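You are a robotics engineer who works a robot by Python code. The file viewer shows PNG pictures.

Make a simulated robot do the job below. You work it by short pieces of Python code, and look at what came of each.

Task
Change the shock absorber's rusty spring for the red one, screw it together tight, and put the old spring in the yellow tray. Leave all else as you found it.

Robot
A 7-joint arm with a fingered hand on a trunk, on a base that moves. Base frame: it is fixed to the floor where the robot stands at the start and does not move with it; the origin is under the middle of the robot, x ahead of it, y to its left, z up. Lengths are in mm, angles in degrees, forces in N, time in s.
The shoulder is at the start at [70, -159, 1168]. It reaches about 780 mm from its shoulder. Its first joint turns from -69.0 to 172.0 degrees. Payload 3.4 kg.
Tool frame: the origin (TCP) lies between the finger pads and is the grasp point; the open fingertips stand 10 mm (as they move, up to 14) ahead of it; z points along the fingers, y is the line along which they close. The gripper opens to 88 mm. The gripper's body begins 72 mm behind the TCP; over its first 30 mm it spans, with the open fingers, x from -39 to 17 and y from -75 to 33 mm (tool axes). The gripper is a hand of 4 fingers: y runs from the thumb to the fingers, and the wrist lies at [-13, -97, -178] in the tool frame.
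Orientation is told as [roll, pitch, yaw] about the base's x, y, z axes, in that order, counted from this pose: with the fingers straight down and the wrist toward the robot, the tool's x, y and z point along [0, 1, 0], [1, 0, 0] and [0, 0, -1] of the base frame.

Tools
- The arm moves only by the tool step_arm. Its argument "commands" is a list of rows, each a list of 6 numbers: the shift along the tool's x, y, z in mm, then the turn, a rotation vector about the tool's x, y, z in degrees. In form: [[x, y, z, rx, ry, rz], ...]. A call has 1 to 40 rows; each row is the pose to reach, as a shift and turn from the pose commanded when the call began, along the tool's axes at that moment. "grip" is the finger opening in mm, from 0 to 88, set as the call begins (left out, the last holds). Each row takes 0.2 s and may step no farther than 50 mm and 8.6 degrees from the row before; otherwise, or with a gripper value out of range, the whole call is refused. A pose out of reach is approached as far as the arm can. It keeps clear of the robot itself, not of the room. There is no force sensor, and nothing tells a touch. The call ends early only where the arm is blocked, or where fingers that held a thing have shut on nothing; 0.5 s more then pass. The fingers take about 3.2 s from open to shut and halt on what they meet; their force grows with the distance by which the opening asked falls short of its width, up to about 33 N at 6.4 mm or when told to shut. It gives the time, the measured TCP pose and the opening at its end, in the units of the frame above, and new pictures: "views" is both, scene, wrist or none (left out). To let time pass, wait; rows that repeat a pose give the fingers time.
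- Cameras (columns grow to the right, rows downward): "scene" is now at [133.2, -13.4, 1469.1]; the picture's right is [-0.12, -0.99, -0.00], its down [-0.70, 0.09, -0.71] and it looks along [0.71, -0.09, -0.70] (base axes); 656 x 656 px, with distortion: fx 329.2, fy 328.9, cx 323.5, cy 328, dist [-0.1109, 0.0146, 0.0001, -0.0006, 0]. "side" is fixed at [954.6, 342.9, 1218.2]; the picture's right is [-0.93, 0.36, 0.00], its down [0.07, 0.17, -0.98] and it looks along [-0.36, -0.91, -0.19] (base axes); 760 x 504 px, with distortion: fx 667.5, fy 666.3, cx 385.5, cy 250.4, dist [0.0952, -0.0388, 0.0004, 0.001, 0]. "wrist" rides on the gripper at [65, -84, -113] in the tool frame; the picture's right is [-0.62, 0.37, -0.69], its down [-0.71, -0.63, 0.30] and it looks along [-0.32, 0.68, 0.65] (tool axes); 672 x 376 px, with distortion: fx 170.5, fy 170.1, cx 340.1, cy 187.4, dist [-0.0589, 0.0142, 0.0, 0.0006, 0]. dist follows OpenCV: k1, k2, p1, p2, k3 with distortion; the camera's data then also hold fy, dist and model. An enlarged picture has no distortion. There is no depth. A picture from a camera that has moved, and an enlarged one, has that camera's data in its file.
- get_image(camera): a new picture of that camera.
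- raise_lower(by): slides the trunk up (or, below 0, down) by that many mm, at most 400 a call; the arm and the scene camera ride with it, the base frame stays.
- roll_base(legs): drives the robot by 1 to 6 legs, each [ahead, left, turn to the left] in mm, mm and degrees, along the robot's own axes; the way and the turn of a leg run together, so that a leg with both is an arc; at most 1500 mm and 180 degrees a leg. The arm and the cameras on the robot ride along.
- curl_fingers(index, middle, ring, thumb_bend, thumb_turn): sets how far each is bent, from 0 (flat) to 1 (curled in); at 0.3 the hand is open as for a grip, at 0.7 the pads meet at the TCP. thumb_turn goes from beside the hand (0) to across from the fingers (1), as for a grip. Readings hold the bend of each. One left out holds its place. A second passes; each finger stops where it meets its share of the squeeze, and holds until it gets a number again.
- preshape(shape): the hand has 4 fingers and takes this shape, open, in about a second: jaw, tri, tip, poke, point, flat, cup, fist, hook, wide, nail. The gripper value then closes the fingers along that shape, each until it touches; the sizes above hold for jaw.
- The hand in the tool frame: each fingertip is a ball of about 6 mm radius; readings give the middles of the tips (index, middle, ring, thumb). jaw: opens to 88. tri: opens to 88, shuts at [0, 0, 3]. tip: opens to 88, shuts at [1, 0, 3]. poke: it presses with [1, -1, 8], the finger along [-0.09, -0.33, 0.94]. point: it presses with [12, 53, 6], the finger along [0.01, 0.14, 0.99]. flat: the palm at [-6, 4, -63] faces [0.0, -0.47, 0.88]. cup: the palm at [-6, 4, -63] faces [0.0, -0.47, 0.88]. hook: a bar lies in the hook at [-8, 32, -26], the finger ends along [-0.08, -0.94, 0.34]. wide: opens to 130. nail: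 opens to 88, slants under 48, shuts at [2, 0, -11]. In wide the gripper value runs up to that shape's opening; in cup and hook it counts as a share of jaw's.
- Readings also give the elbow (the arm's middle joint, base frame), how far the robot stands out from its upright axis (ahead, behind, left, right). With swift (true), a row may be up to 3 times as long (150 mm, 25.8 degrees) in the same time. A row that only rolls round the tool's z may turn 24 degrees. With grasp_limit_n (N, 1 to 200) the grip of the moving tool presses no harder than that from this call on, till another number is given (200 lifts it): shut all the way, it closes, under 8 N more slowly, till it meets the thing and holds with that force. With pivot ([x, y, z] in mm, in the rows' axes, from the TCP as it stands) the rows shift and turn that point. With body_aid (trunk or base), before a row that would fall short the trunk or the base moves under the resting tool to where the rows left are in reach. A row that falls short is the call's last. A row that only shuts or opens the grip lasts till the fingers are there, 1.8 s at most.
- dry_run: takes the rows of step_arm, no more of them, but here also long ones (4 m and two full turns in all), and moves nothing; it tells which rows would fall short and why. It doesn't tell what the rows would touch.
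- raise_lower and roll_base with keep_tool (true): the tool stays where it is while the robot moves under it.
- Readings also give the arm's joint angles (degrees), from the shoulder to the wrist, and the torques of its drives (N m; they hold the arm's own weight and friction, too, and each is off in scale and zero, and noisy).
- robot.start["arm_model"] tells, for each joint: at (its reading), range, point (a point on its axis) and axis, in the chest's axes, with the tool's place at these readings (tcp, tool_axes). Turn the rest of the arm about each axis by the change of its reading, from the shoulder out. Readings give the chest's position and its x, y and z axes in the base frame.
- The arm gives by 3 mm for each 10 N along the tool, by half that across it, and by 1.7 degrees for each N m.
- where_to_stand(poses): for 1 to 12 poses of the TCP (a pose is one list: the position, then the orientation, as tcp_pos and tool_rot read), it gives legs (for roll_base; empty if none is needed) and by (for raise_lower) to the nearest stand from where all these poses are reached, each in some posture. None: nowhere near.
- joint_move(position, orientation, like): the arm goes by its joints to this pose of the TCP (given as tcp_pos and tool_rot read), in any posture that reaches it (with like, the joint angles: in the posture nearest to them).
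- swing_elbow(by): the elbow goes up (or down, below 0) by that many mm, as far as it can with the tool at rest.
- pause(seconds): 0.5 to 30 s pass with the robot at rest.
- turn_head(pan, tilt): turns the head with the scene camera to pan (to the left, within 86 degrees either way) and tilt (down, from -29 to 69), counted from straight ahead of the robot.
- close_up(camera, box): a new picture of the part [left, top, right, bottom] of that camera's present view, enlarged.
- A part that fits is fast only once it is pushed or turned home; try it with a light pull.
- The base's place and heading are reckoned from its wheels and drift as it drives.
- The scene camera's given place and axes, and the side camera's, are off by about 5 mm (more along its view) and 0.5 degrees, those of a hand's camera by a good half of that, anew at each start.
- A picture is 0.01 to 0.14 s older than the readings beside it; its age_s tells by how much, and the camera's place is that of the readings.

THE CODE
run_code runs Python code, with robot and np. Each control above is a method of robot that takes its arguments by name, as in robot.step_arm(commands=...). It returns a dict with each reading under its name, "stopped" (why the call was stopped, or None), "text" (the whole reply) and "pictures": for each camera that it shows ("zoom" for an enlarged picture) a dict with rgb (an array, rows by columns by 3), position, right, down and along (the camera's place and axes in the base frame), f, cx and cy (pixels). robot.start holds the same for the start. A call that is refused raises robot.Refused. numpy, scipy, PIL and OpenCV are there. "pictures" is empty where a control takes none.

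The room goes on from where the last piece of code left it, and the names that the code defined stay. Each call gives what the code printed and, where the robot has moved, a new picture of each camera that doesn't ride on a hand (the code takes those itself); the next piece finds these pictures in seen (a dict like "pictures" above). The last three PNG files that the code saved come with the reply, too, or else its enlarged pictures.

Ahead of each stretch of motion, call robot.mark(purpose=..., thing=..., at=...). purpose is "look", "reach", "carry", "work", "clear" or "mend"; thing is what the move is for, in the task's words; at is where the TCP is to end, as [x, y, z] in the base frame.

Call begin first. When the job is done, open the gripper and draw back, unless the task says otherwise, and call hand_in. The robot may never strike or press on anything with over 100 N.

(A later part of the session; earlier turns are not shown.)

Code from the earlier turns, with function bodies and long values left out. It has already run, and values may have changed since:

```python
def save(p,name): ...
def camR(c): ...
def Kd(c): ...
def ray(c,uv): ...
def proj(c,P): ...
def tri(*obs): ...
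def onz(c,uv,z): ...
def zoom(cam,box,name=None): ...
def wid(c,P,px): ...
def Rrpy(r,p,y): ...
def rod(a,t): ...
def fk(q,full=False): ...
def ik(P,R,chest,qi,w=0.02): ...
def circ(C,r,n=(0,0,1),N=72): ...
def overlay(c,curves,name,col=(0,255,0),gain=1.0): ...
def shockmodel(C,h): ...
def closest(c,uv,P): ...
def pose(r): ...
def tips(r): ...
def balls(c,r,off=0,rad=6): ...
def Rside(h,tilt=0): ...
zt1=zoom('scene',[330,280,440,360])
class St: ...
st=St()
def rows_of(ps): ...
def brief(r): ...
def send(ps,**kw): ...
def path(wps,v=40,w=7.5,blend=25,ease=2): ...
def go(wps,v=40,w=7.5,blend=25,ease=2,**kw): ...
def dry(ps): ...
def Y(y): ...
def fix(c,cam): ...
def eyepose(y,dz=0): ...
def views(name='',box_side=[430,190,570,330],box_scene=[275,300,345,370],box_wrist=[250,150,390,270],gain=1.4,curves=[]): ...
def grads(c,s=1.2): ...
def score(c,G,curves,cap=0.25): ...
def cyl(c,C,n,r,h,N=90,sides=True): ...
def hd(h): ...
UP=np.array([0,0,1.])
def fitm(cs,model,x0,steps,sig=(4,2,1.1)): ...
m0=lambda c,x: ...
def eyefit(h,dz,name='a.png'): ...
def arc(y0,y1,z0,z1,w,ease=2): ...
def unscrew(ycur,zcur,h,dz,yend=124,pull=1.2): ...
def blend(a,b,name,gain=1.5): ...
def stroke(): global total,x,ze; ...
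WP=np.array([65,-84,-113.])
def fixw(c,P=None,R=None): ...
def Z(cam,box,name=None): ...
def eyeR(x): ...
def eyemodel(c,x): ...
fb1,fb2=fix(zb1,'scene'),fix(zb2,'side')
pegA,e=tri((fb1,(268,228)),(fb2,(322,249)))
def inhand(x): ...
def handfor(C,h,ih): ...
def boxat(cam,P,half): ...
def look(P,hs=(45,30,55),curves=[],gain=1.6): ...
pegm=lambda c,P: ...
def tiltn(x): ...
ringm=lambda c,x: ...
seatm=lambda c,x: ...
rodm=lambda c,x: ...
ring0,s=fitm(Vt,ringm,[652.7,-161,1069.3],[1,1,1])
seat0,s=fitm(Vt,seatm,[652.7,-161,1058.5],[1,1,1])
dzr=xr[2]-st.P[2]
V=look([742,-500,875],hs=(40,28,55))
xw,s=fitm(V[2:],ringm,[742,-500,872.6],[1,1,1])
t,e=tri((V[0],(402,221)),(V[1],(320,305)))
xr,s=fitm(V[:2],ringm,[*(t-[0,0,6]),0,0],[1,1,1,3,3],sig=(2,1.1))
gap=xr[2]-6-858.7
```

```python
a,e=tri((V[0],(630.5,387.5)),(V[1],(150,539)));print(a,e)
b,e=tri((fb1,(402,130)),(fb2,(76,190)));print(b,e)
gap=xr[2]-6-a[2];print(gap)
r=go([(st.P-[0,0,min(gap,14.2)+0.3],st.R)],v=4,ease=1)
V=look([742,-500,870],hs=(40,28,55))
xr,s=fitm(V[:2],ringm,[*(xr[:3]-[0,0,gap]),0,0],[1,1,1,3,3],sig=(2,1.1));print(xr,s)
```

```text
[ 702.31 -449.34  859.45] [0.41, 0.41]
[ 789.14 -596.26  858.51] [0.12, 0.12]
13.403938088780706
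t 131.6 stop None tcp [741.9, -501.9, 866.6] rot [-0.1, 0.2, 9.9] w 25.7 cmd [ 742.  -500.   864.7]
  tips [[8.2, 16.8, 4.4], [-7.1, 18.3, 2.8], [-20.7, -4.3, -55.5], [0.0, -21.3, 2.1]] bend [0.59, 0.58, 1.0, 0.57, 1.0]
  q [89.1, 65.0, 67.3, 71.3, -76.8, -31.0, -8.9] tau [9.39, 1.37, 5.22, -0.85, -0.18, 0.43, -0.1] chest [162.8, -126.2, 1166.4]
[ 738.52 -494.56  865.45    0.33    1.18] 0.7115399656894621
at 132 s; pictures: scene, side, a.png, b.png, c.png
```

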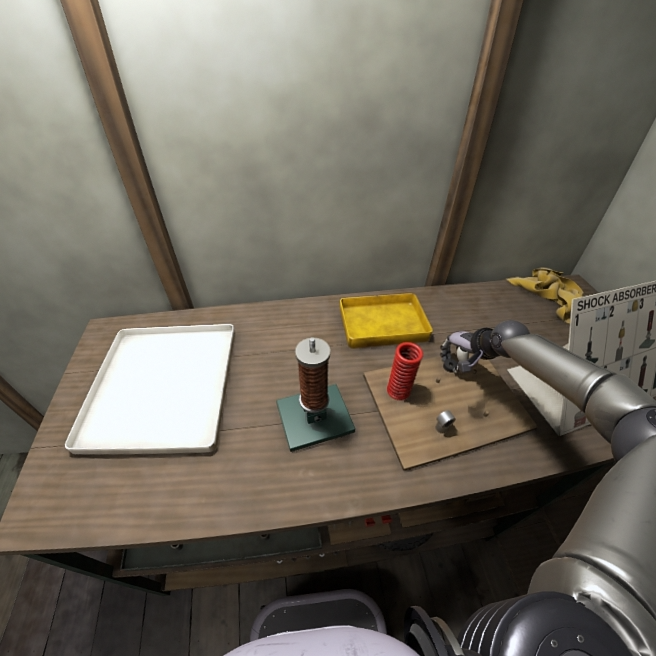

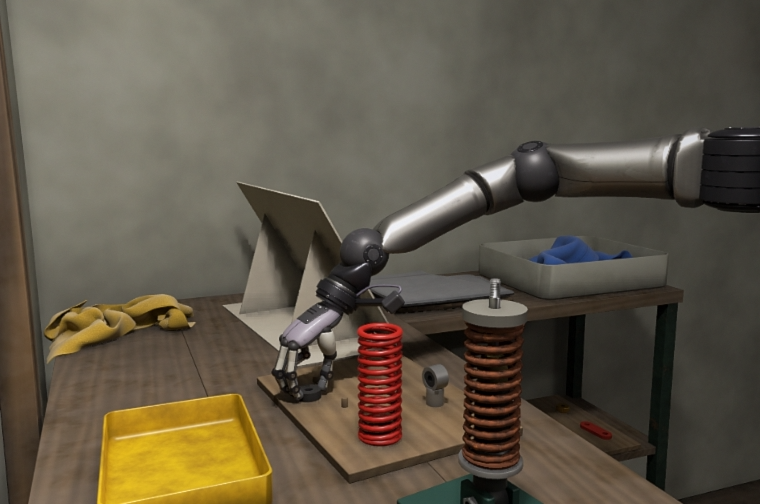

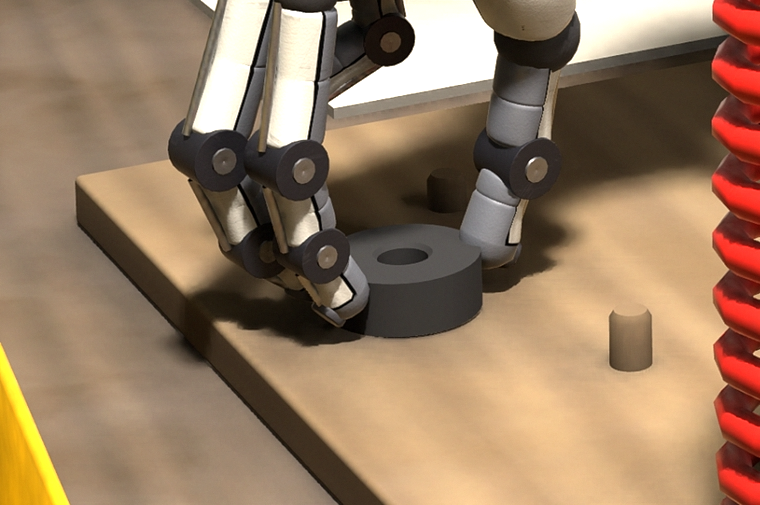

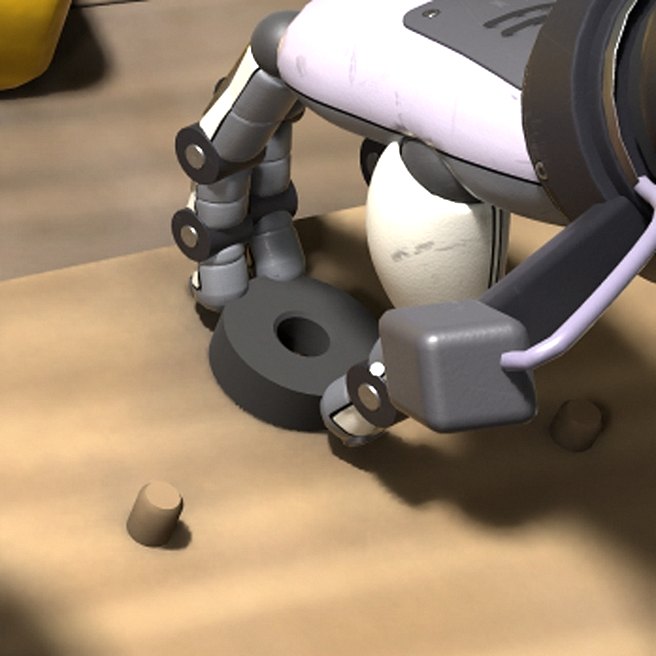

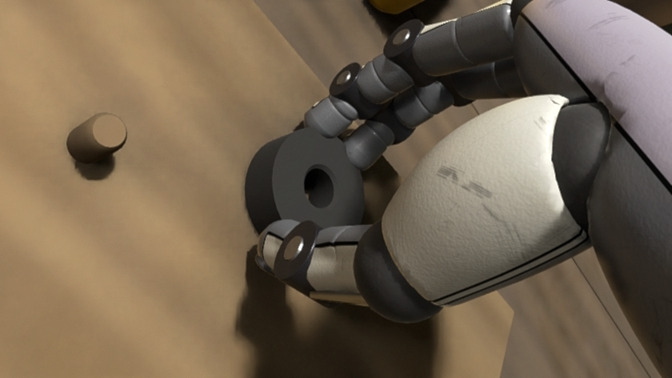

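```python
ring_rel=(st.P.copy(),st.R.copy(),xr.copy())
robot.mark(purpose='clear',thing="black ring",at=[742,-500,950])
r=send([(st.P,st.R)],grip=44)
robot.mark(purpose='reach',thing="grey spring seat on the shock absorber",at=[653,-161,1061])
r=go([([742,-500,1030],Y(10)),([690,-330,1125],Y(13)),([652.6,-161.5,1125],Y(15)),([652.6,-161.5,1060.6],Y(15))],v=36,blend=30,ease=3,grip=76)
V=look(seat0+[0,0,10],hs=(60,38,60))
zw=V[2];overlay(zw,seatm(zw,seat0),'c.png')
```

```text
t 132.9 stop None tcp [741.7, -501.9, 866.3] rot [-0.1, 0.2, 9.9] w 43.4 cmd [ 742.  -500.   864.7]
  tips [[7.9, 27.8, 4.0], [-6.6, 28.0, 2.9], [-21.6, -6.5, -47.4], [0.7, -29.3, 2.1]] bend [0.5, 0.5, 0.96, 0.5, 1.0]
  q [89.1, 65.0, 67.2, 71.3, -76.9, -30.9, -8.9] tau [10.13, 1.41, 5.22, -1.36, -0.07, 0.37, -0.14] chest [162.8, -126.2, 1166.4]
t 137.5 stop None tcp [653.2, -163.5, 1061.4] rot [-0.3, 0.2, 15.0] w 76.2 cmd [ 652.6 -161.5 1060.6]
  tips [[6.6, 44.7, 3.5], [-7.8, 42.5, 2.6], [-20.9, -6.2, -46.0], [0.2, -44.9, 2.3]] bend [0.35, 0.36, 0.95, 0.36, 0.98]
  q [116.3, 45.1, 74.3, 117.1, -104.5, -65.0, 62.2] tau [9.39, 0.83, 6.08, -1.61, -0.57, 0.25, -0.1] chest [163.3, -124.2, 1166.8]
at 137 s; pictures: scene, side, a.png, b.png, c.png
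```

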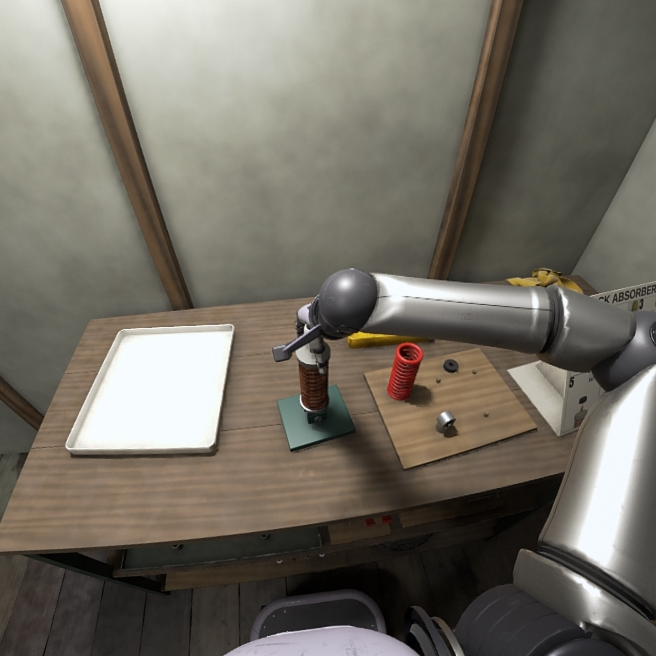

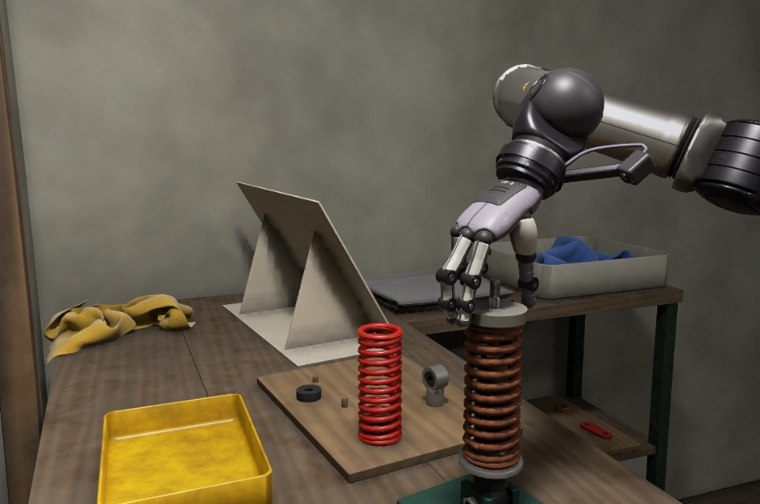

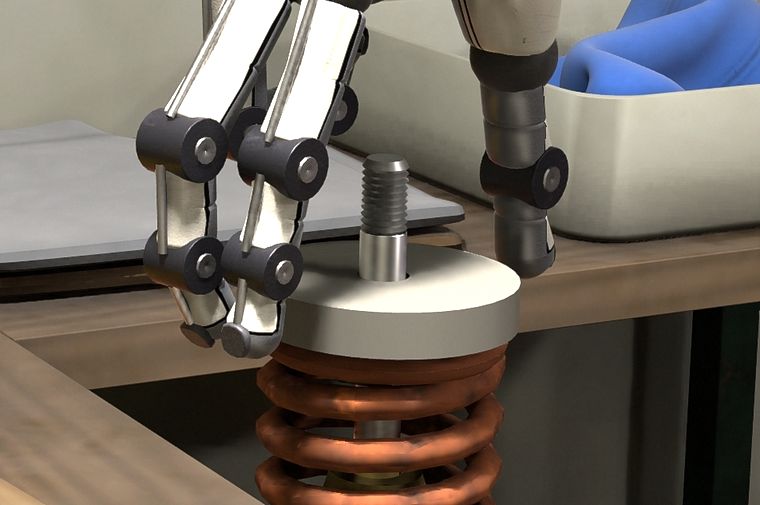

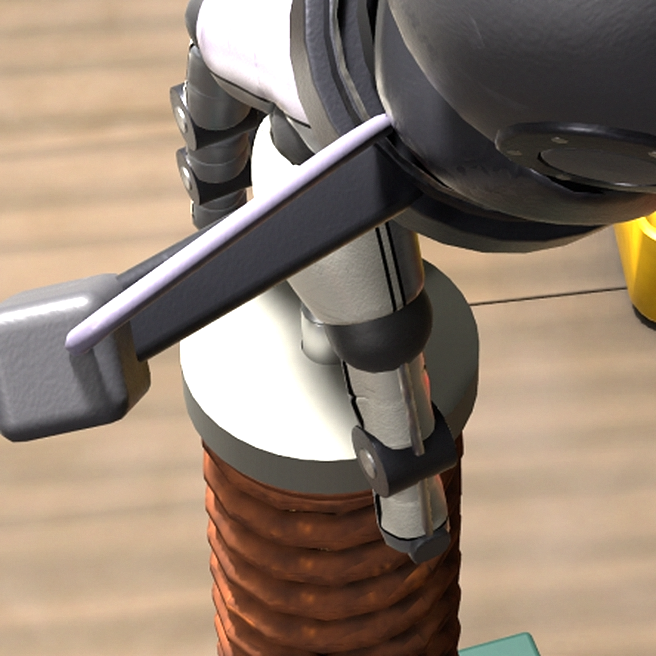

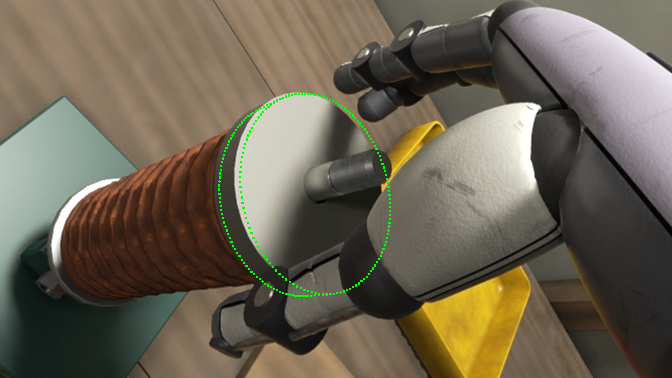

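```python
r=send([(st.P,st.R)],grip=0,grasp_limit_n=9)
seat_grip=(st.P.copy(),st.R.copy())
assert 45<r['width']<60
robot.mark(purpose='carry',thing="grey spring seat, to the parts board",at=[650,-487,868])
r=go([(st.P+[0,0,62],st.R)],v=7,ease=2)
V=look(seat0+[0,0,38],hs=(65,40,60))
xs,s=fitm(V[:2],seatm,[*(seat0+[0,0,61]),0,0],[1,1,1,3,3]);print(xs,s)
for c,n in zip(V,'abc'): overlay(c,seatm(c,xs),n+'.png',gain=1.5)
```

```text
t 140.0 stop None tcp [653.2, -163.4, 1061.3] rot [-0.3, 0.2, 15.0] w 50.5 cmd [ 652.6 -161.5 1060.6]
  tips [[6.8, 29.6, 3.3], [-7.0, 30.6, 2.8], [-20.5, -6.3, -51.8], [0.2, -34.2, 3.1]] bend [0.48, 0.48, 0.99, 0.47, 1.0]
  q [116.3, 45.1, 74.3, 117.1, -104.5, -65.0, 62.2] tau [10.05, 0.25, 5.78, -1.7, -0.5, 0.2, -0.12] chest [163.3, -124.1, 1166.8]
t 142.6 stop None tcp [653.4, -161.4, 1121.9] rot [-0.2, 0.2, 15.0] w 50.2 cmd [ 652.6 -161.5 1122.6]
  tips [[6.8, 29.6, 3.3], [-7.0, 30.6, 2.8], [-20.4, -4.0, -55.8], [0.2, -34.2, 3.1]] bend [0.48, 0.48, 1.0, 0.47, 0.99]
  q [122.8, 43.8, 77.6, 112.6, -94.7, -69.3, 56.7] tau [10.42, -0.26, 5.91, -2.87, -0.41, 0.23, -0.17] chest [163.3, -124.1, 1166.8]
[ 652.   -160.37 1119.      1.28    0.33] 0.7288395034583967
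at 143 s; pictures: scene, side, a.png, b.png, c.png
```

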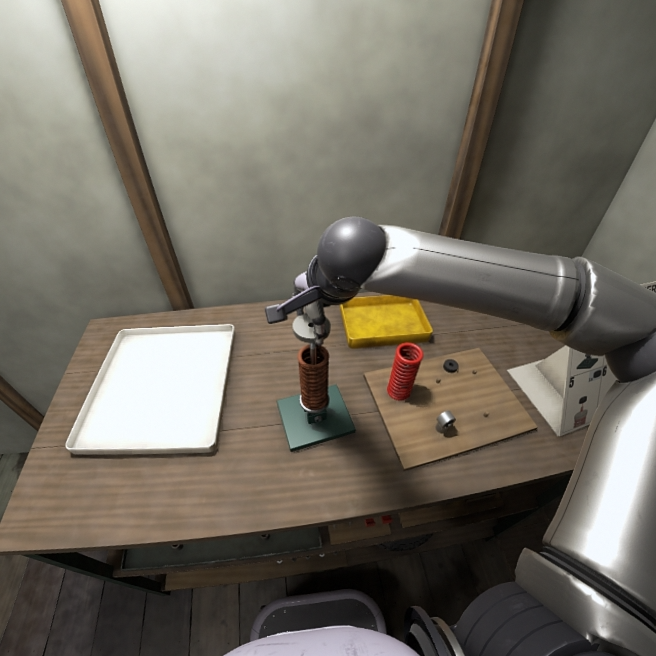

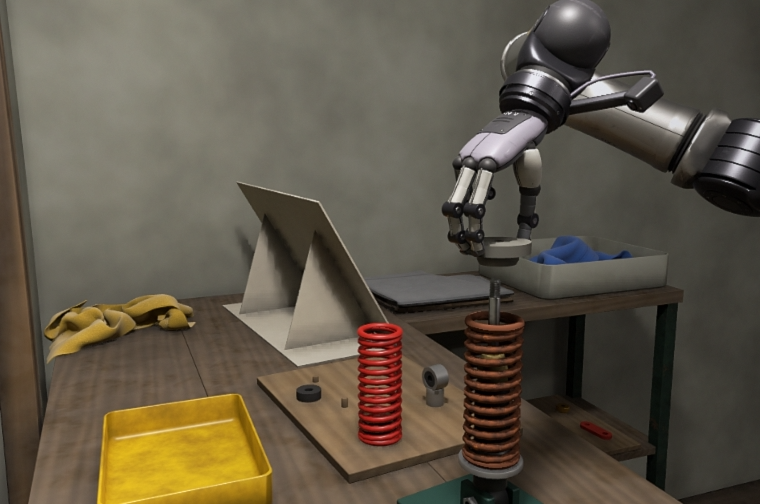

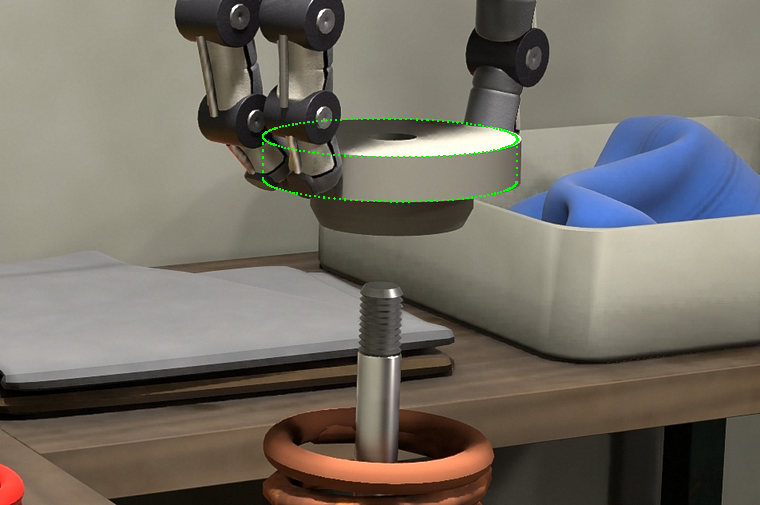

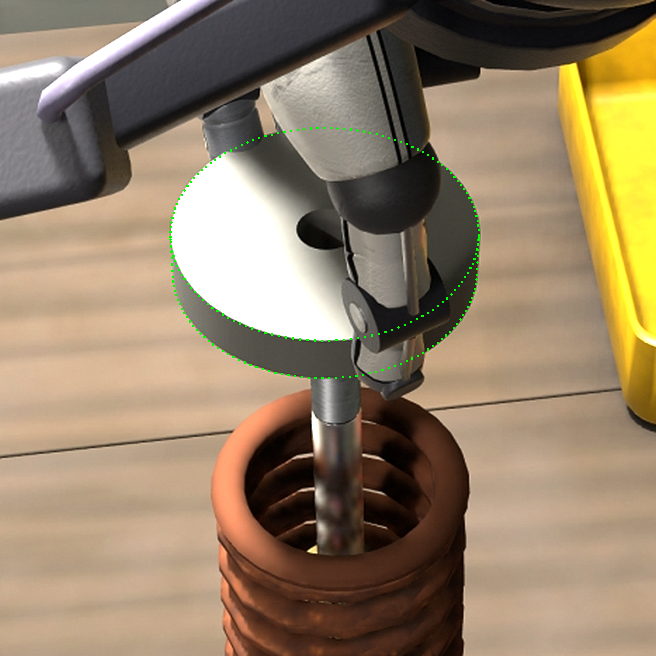

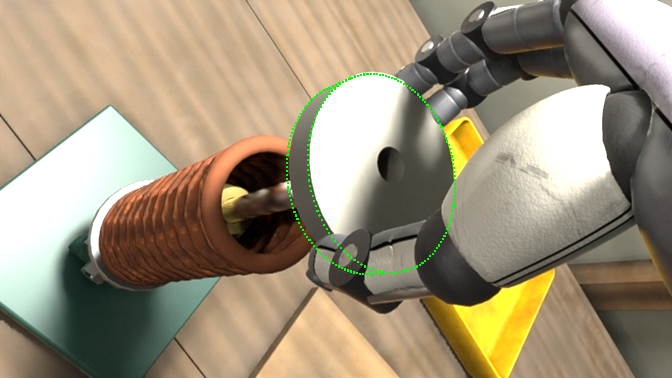

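```python
r=go([([650,-400,1118],Y(13)),([653,-490,1000],Y(10)),([653,-490,880],Y(10))],v=36,blend=70,ease=3)
V=look([650,-485,885],hs=(55,32,60))
xs,s=fitm(V[1:2],seatm,[650,-485,882.4],[2,2,2],sig=(8,4,2,1.1));print(xs,s)
xs,s=fitm(V[:2],seatm,[*xs,0,0],[2,2,2,2,2],sig=(4,2,1.1));print(xs,s)
for c,n in zip(V[:2],'abc'): overlay(c,seatm(c,xs),n+'.png',gain=1.5)
```

```text
t 146.9 stop None tcp [653.6, -490.2, 880.1] rot [-0.2, 0.1, 10.1] w 50.2 cmd [ 653. -490.  880.]
  tips [[6.8, 29.6, 3.3], [-7.0, 30.6, 2.8], [-20.4, -4.0, -55.8], [0.2, -34.2, 3.1]] bend [0.48, 0.48, 1.0, 0.47, 0.99]
  q [104.1, 83.8, 54.8, 98.2, -96.7, -32.2, 7.6] tau [6.45, -1.3, 5.99, -0.48, -0.15, 0.56, -0.12] chest [162.3, -125.6, 1169.0]
[ 664.91 -495.52  857.99] 0.520391963377581
[ 666.7  -495.33  855.49    3.69   -0.61] 0.6408696902047304
at 147 s; pictures: scene, side, c.png, a.png, b.png
```

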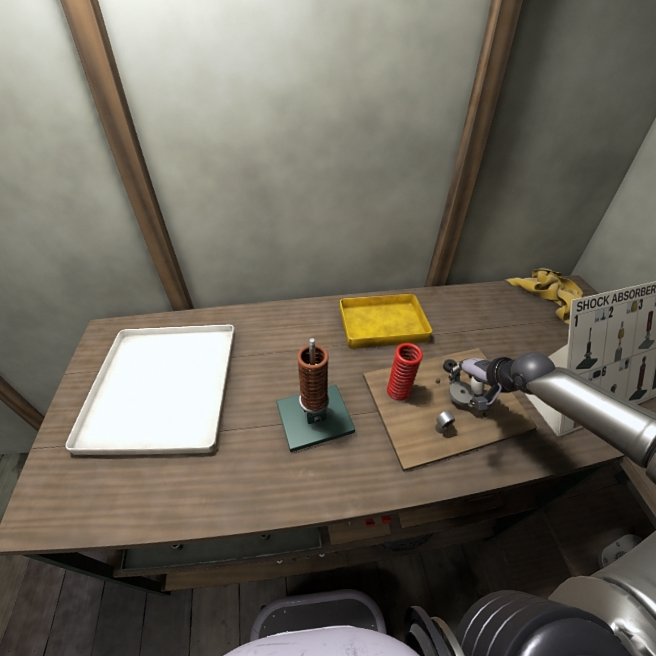

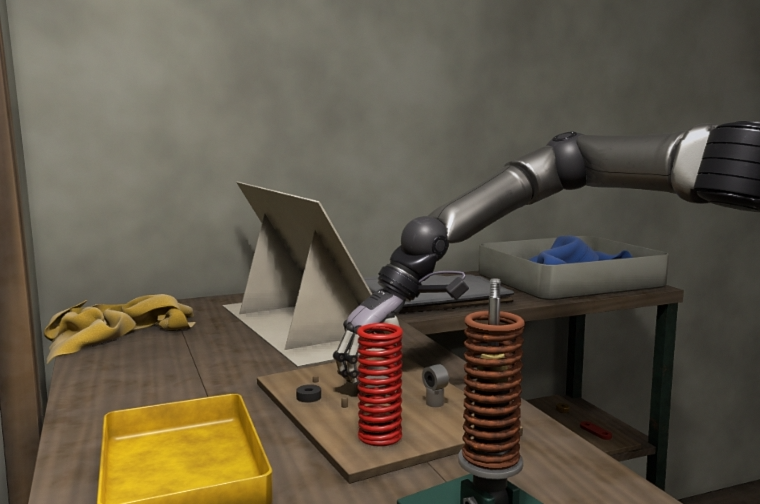

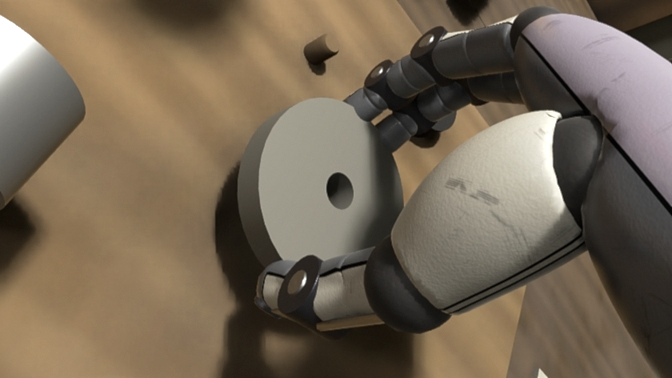

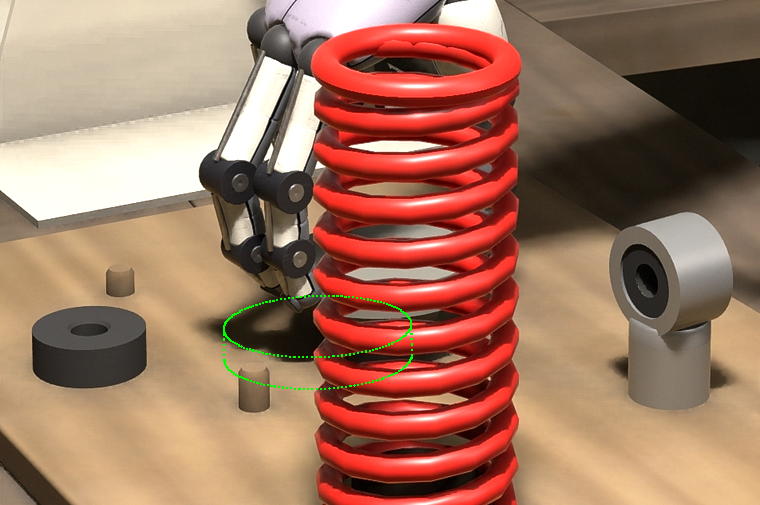

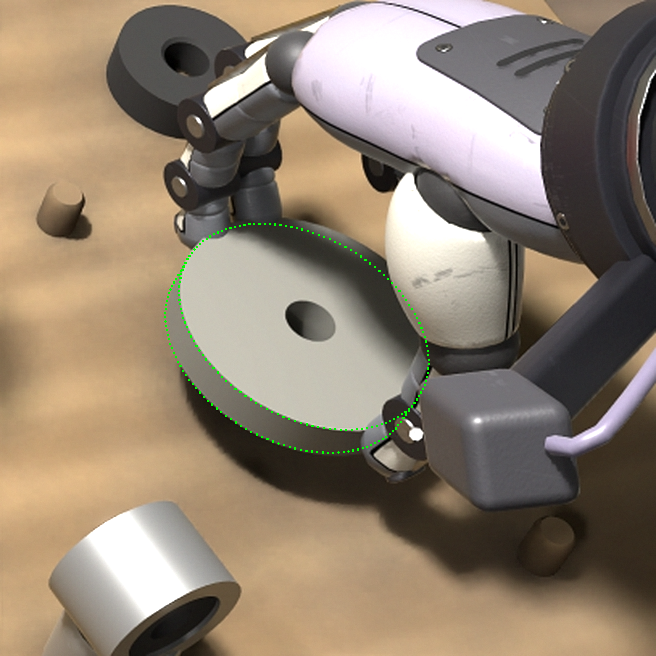

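```python
for z in (884,887,890): print(onz(V[1],(310,321),z))
Vprev=V
r=go([([653,-490,871.2],Y(10))],v=3.5,ease=1)
V=look([650,-485,885],hs=(55,32,60))
```

```text
[ 652.78 -483.59  884.  ]
[ 650.95 -481.82  887.  ]
[ 649.12 -480.04  890.  ]
t 148.1 stop None tcp [653.2, -491.6, 872.6] rot [-0.2, 0.0, 10.1] w 50.1 cmd [ 653.  -490.   871.2]
  tips [[6.8, 29.6, 3.3], [-7.3, 29.2, 2.8], [-20.4, -4.0, -55.8], [0.4, -34.7, 2.0]] bend [0.48, 0.48, 1.0, 0.47, 0.99]
  q [103.2, 83.0, 54.1, 97.3, -96.5, -30.5, 7.5] tau [6.1, -1.12, 5.48, -0.64, -0.08, 0.42, -0.16] chest [162.0, -125.4, 1169.0]
at 148 s; pictures: scene, side, a.png, b.png, c.png
```

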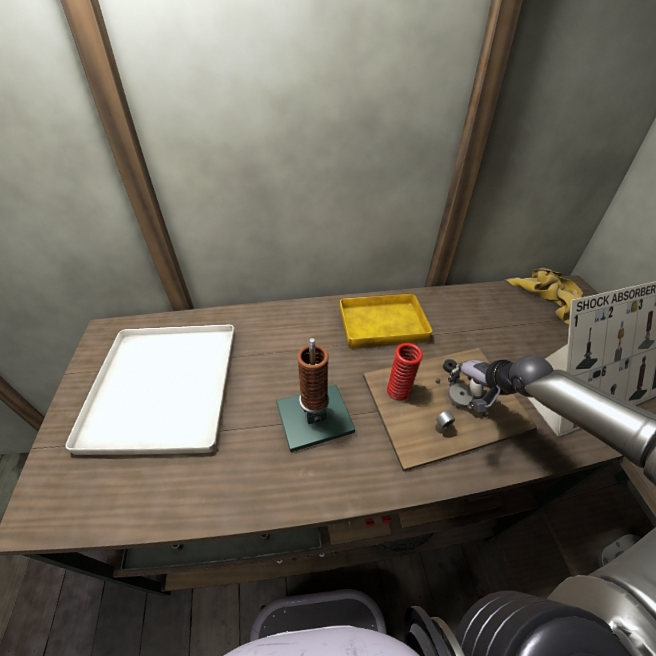

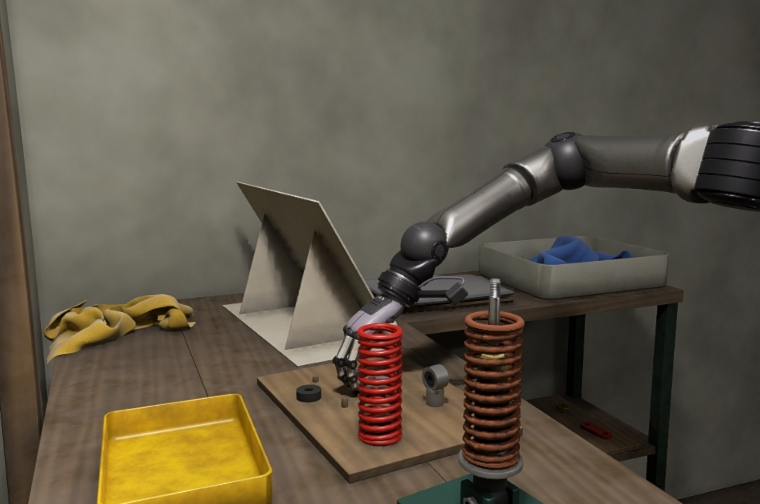

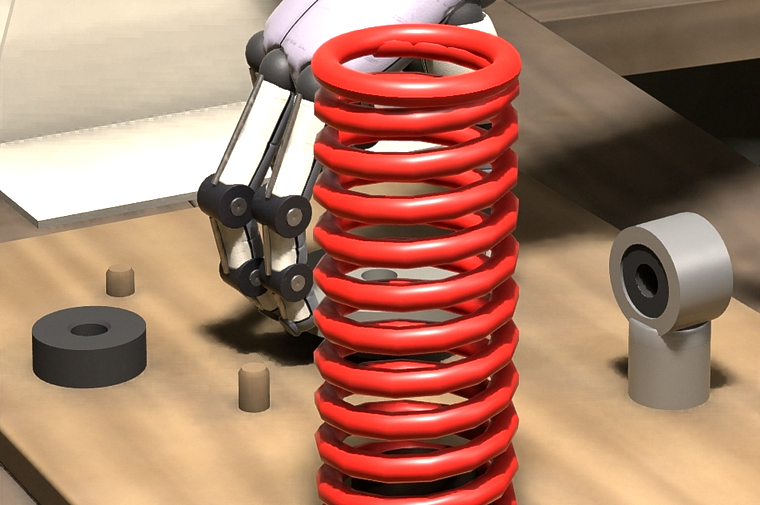

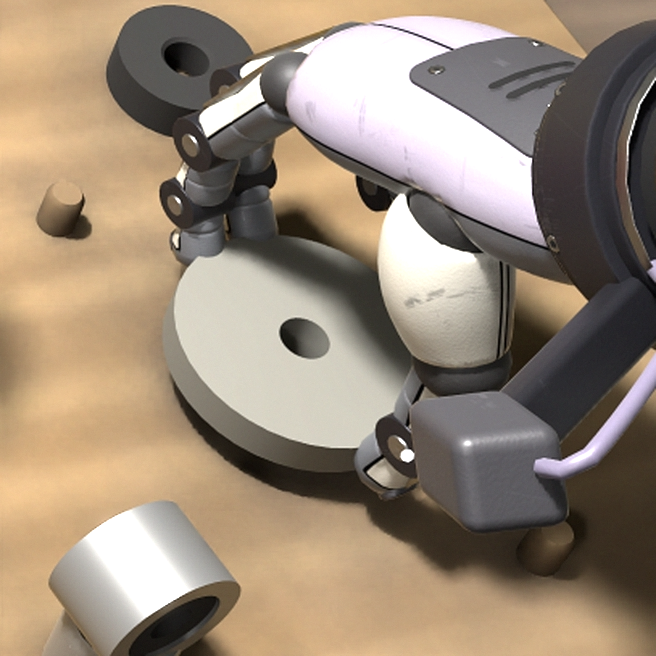

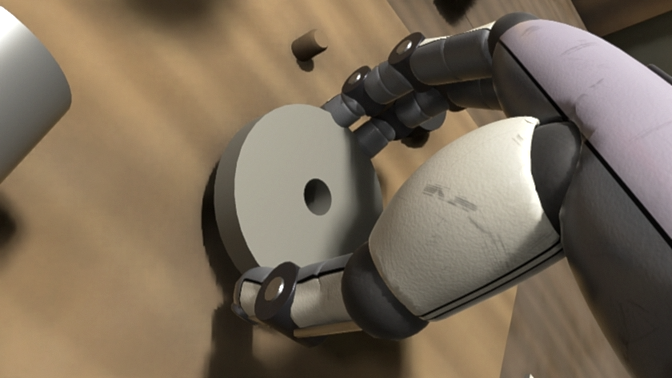

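```python
print('seat top',tri((V[0],(379,275)),(V[1],(304,338))))
seat_rel=(st.P.copy(),st.R.copy(),V)
ft=fix(zt1,'scene');save(ft,'a.png')
Vs=[Z('side',[400,260,600,504],'b.png'),Z('scene',[270,325,360,435],'c.png')]
chest=np.array([163.5,-124,1167.5])
def simpath(ps,q=None,every=3):
    q=np.array(st.r['joint angles']) if q is None else q
    for i,(P,R) in enumerate(ps):
        q,e=ik(P,R,chest,q)
        if i%every==0 or i==len(ps)-1 or e>1:
            js=fk(q,True)[2];print(i,round(e,1),P.round(0),q.round(0),'elbow',(js[3]+chest).round(0),'wrist',(js[5]+chest).round(0),'cam',(P+R@WP).round(0))
    return q
for psi,tilt in ((100,25),(115,15)):
    Rg=Rside(psi,tilt);G=np.array([652.5,-161.4,995])
    print(psi,tilt)
    ps=path([(st.P+[0,0,120],Y(10)),(G-Rg[:,2]*80,Rg),(G,Rg)])
    simpath(ps)
```

```text
seat top (array([ 651.36, -483.1 ,  879.05]), [0.06, 0.06])
100 25
0 0.0 [ 653. -490.  884.] [104.  84.  55.  98. -96. -33.   7.] elbow [ 287. -556. 1166.] wrist [ 560. -519. 1062.] cam [ 559. -441.  997.]
3 0.0 [ 653. -486.  984.] [115.  88.  64. 103. -93. -51.   5.] elbow [ 270. -559. 1171.] wrist [ 560. -516. 1162.] cam [ 559. -437. 1097.]
6 0.0 [ 657. -405. 1004.] [113.  84.  65. 102. -71. -48.   8.] elbow [ 287. -556. 1178.] wrist [ 575. -498. 1165.] cam [ 571. -401. 1133.]
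9 0.0 [ 661. -318. 1016.] [107.  79.  66. 103. -48. -38.   5.] elbow [ 311. -551. 1179.] wrist [ 589. -464. 1137.] cam [ 584. -363. 1143.]
12 0.0 [ 664. -230. 1025.] [ 91.  73.  75. 105. -19. -27.  -8.] elbow [ 343. -539. 1162.] wrist [ 597. -411. 1089.] cam [ 594. -319. 1132.]
15 0.0 [ 652. -161.  995.] [ 86.  65.  74. 110. -19. -13.  -9.] elbow [ 374. -523. 1151.] wrist [ 586. -342. 1059.] cam [ 583. -250. 1102.]
115 15
0 0.0 [ 653. -490.  884.] [104.  84.  55.  98. -96. -32.   7.] elbow [ 288. -556. 1165.] wrist [ 560. -519. 1062.] cam [ 559. -441.  997.]
3 0.0 [ 653. -488.  982.] [114.  88.  64. 102. -93. -51.   5.] elbow [ 270. -559. 1171.] wrist [ 560. -517. 1159.] cam [ 559. -438. 1095.]
6 0.0 [ 662. -422.  998.] [112.  82.  65.  96. -67. -51.  -1.] elbow [ 300. -553. 1182.] wrist [ 590. -513. 1164.] cam [ 579. -418. 1129.]
9 0.0 [ 670. -349. 1005.] [103.  74.  68.  89. -40. -51. -10.] elbow [ 337. -542. 1181.] wrist [ 623. -497. 1135.] cam [ 604. -397. 1136.]
12 0.0 [ 679. -277. 1011.] [ 90.  65.  75.  83. -16. -52. -18.] elbow [ 376. -523. 1162.] wrist [ 654. -464. 1087.] cam [ 631. -372. 1124.]
15 0.0 [ 668. -195. 1005.] [ 80.  59.  79.  87.  -3. -46. -24.] elbow [ 400. -505. 1135.] wrist [ 654. -394. 1039.] cam [ 631. -314. 1097.]
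17 0.0 [ 652. -161.  995.] [ 79.  58.  80.  93.  -2. -39. -25.] elbow [ 402. -502. 1130.] wrist [ 639. -361. 1029.] cam [ 615. -281. 1087.]
at 148 s; pictures: a.png, b.png, c.png
```

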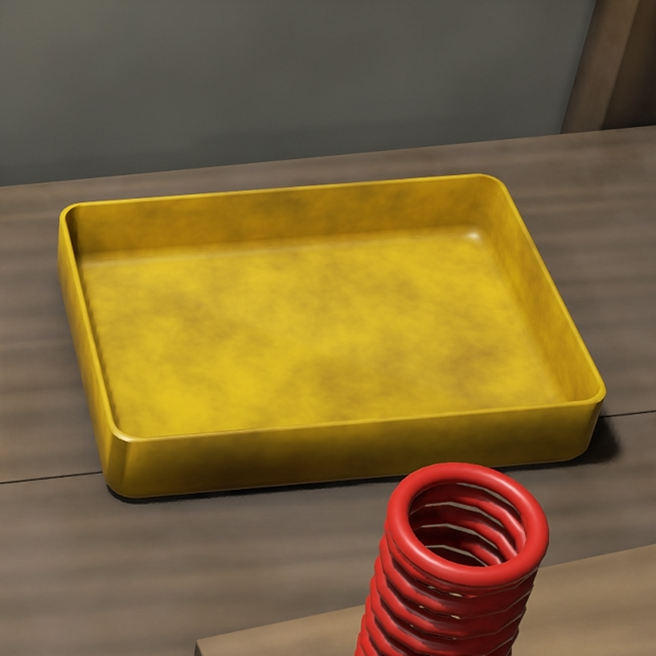

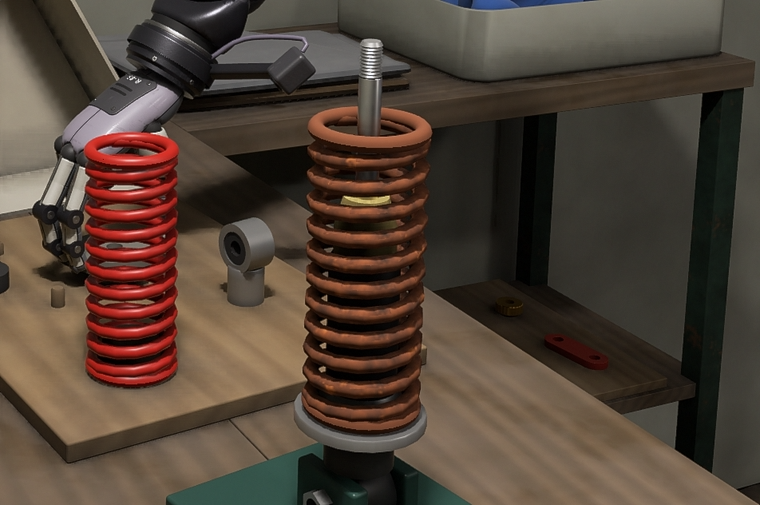

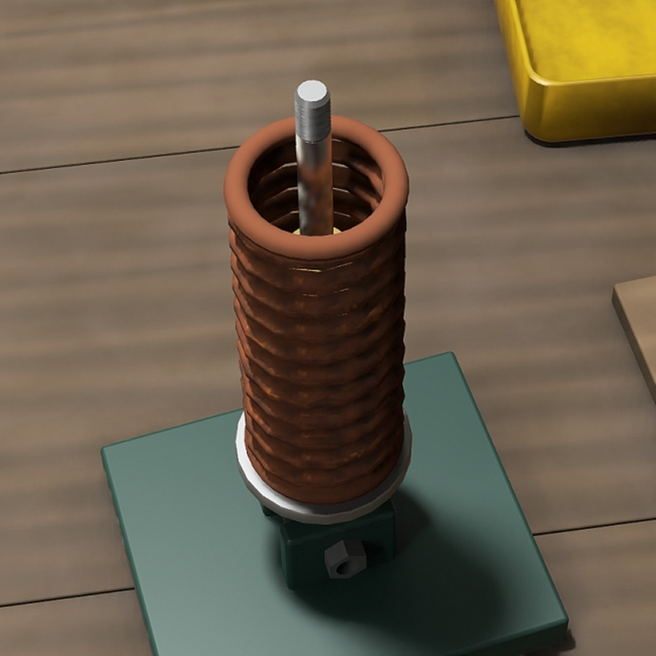

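```python
spm=lambda c,x:[circ(np.array(x[:3])-3.2*UP,25.8,N=100)]
print('old top',tri((Vs[0],(369.5,124)),(Vs[1],(316,180))))
for n,uv in {'FL':(112,443),'FR':(611,399),'BR':(495,171),'BL':(57,204)}.items(): print(n,onz(ft,uv,886))
print('rim',tri((ft,(604,396)),(fb2,(22,238))))
robot.mark(purpose='clear',thing="grey spring seat",at=[653,-490,960])
r=send([(st.P,st.R)],grip=70)
robot.mark(purpose='reach',thing="rusty spring",at=[653,-161,1044])
r=go([([653,-490,1040],Y(10)),([652,-330,1120],Y(8)),([653.2,-161.3,1120],Y(5)),([653.2,-161.3,1044],Y(5))],v=36,blend=30,ease=3)
V=look([652.5,-161.4,1055],hs=(60,38,60))
dry([([653,-161,1232],Y(5)),([888,-335,1150],Y(-8)),([888,-335,965],Y(-8)),([898,-335,965],Y(-8)),([908,-335,965],Y(-8))])
```

```text
old top (array([ 652.44, -161.33, 1052.63]), [0.45, 0.45])
FL [ 835.49 -264.94  886.  ]
FR [ 834.52 -480.63  886.  ]
BR [ 991.18 -481.05  886.  ]
BL [ 992.88 -266.8   886.  ]
rim (array([ 835.61, -477.65,  886.05]), [0.78, 0.78])
t 149.2 stop None tcp [653.6, -491.6, 871.2] rot [-0.2, 0.1, 10.1] w 69.3 cmd [ 653.  -490.   871.2]
  tips [[7.1, 39.9, 3.1], [-7.1, 40.4, 2.7], [-21.1, -6.0, -47.5], [0.1, -41.8, 2.2]] bend [0.39, 0.39, 0.97, 0.38, 0.98]
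  q [103.2, 83.0, 54.0, 97.3, -96.5, -30.5, 7.5] tau [6.76, -0.45, 5.69, -0.56, -0.11, 0.39, -0.12] chest [162.2, -125.5, 1169.0]
t 153.8 stop None tcp [653.3, -163.5, 1045.5] rot [0.0, -0.2, 5.1] w 69.2 cmd [ 653.2 -161.3 1044. ]
  tips [[7.1, 39.9, 3.1], [-6.8, 40.3, 2.9], [-21.8, -6.4, -47.1], [0.1, -41.8, 2.2]] bend [0.39, 0.39, 0.96, 0.38, 0.98]
  q [115.8, 42.3, 72.3, 118.3, -109.7, -69.4, 76.2] tau [9.54, 1.05, 5.29, -1.35, -0.58, 0.16, -0.06] chest [162.9, -123.3, 1166.8]
would fall short: row 2, 5 (row 2: the arm is stretched; short by 9.0 mm and 0.0 degrees; no clear posture reaches the last pose from here; it does with the base 100.0 mm ahead and 0.0 to the left; it does with the tool turned by [18.0, -24.0, 0.0] degrees about the base axes; with body_aid the robot looks for a place from which the rows are in reach)
fingertips at the last pose, as now bent (base frame): [[949.0, -335.0, 962.0], [948.0, -349.0, 962.0], [899.0, -356.0, 1012.0], [866.0, -330.0, 963.0]]
at 154 s; pictures: scene, side, a.png, b.png, c.png
```

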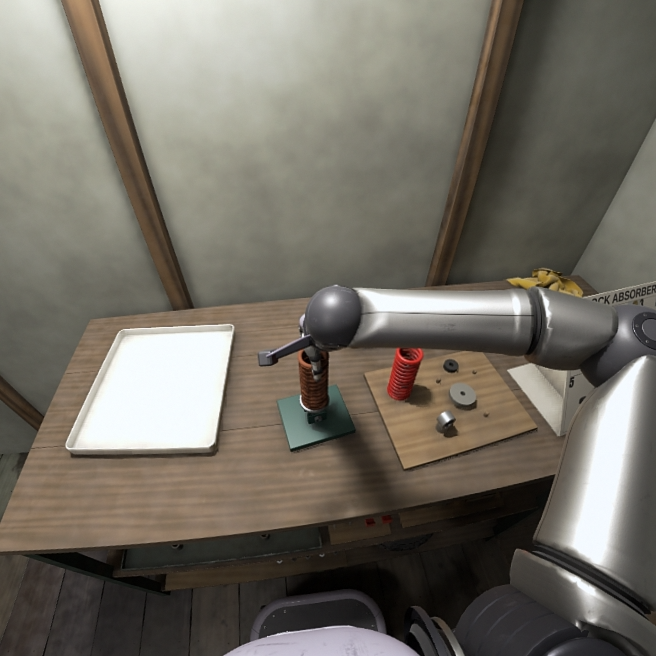

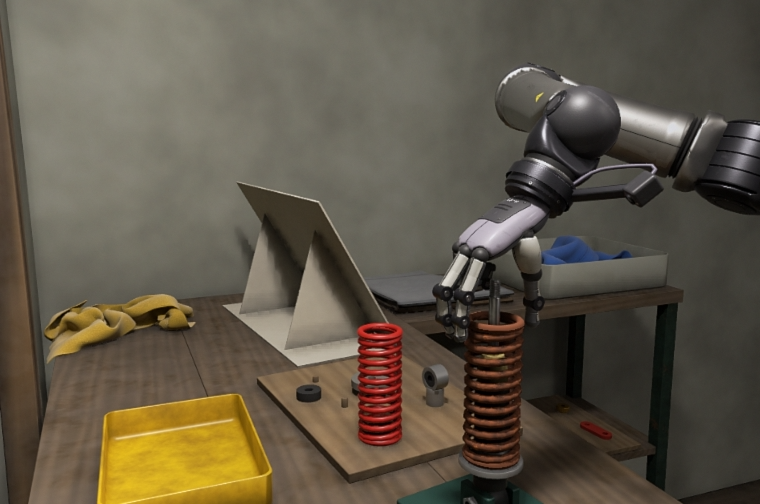

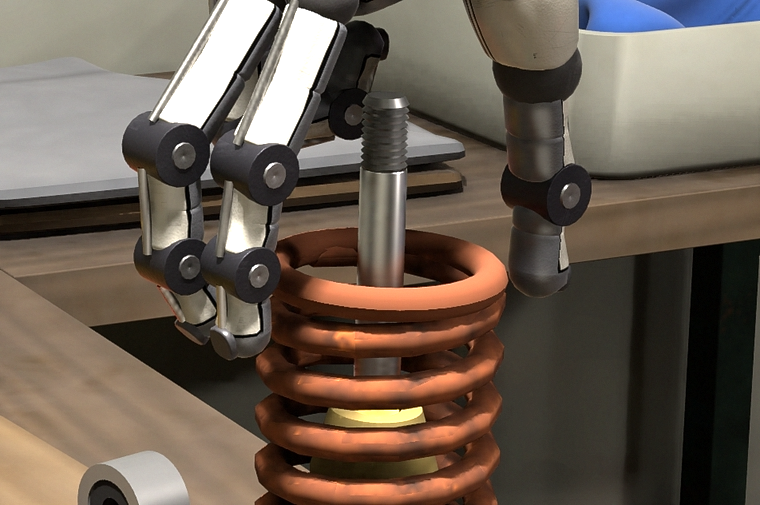

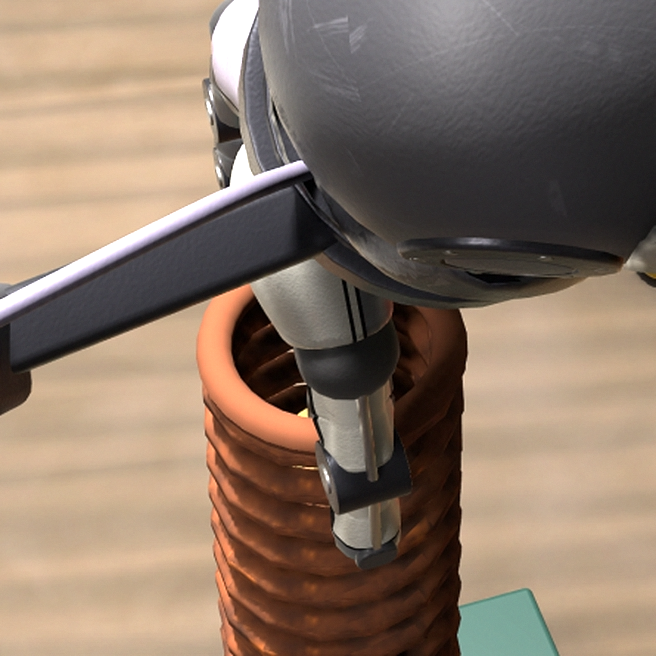

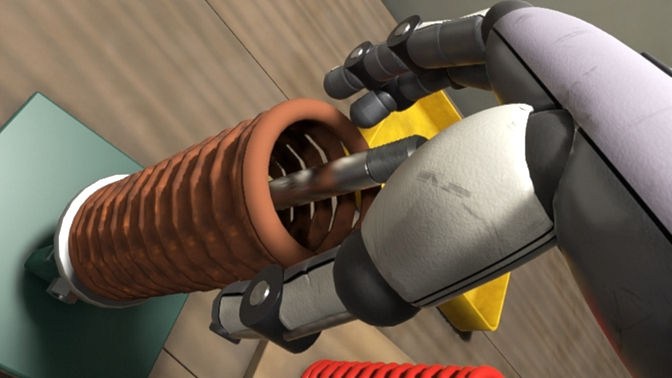

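```python
r=send([(st.P,st.R)],grip=0,grasp_limit_n=12)
spring_grip=(st.P.copy(),st.R.copy())
assert 36<r['width']<55
robot.mark(purpose='carry',thing="rusty spring, to the yellow tray",at=[890,-340,965])
r=go([(st.P+[0,0,50],st.R)],v=9,ease=3)
V=views(box_side=[390,230,610,504],box_scene=[260,300,370,440],box_wrist=[220,130,400,280])
```

```text
t 155.7 stop None tcp [653.3, -163.5, 1045.2] rot [0.0, -0.2, 5.1] w 44.9 cmd [ 653.2 -161.3 1044. ]
  tips [[7.3, 28.5, 3.1], [-7.6, 29.2, 2.7], [-20.8, -5.9, -51.4], [0.5, -30.3, 1.7]] bend [0.5, 0.49, 0.99, 0.5, 1.0]
  q [115.8, 42.3, 72.3, 118.3, -109.7, -69.4, 76.2] tau [10.17, 1.16, 5.99, -1.67, -0.63, 0.05, -0.11] chest [163.0, -123.2, 1166.8]
t 158.1 stop None tcp [653.5, -162.1, 1093.7] rot [-0.1, 0.1, 5.1] w 45.0 cmd [ 653.2 -161.3 1094. ]
  tips [[7.3, 28.5, 3.1], [-7.6, 29.2, 2.7], [-20.9, -3.2, -54.9], [-0.1, -30.9, 2.9]] bend [0.5, 0.49, 1.0, 0.49, 1.0]
  q [119.9, 42.0, 76.5, 115.1, -102.0, -73.1, 71.0] tau [12.14, 0.33, 7.31, -3.2, -0.88, 0.29, -0.12] chest [162.9, -123.8, 1167.6]
at 158 s; pictures: scene, side, a.png, b.png, c.png
```

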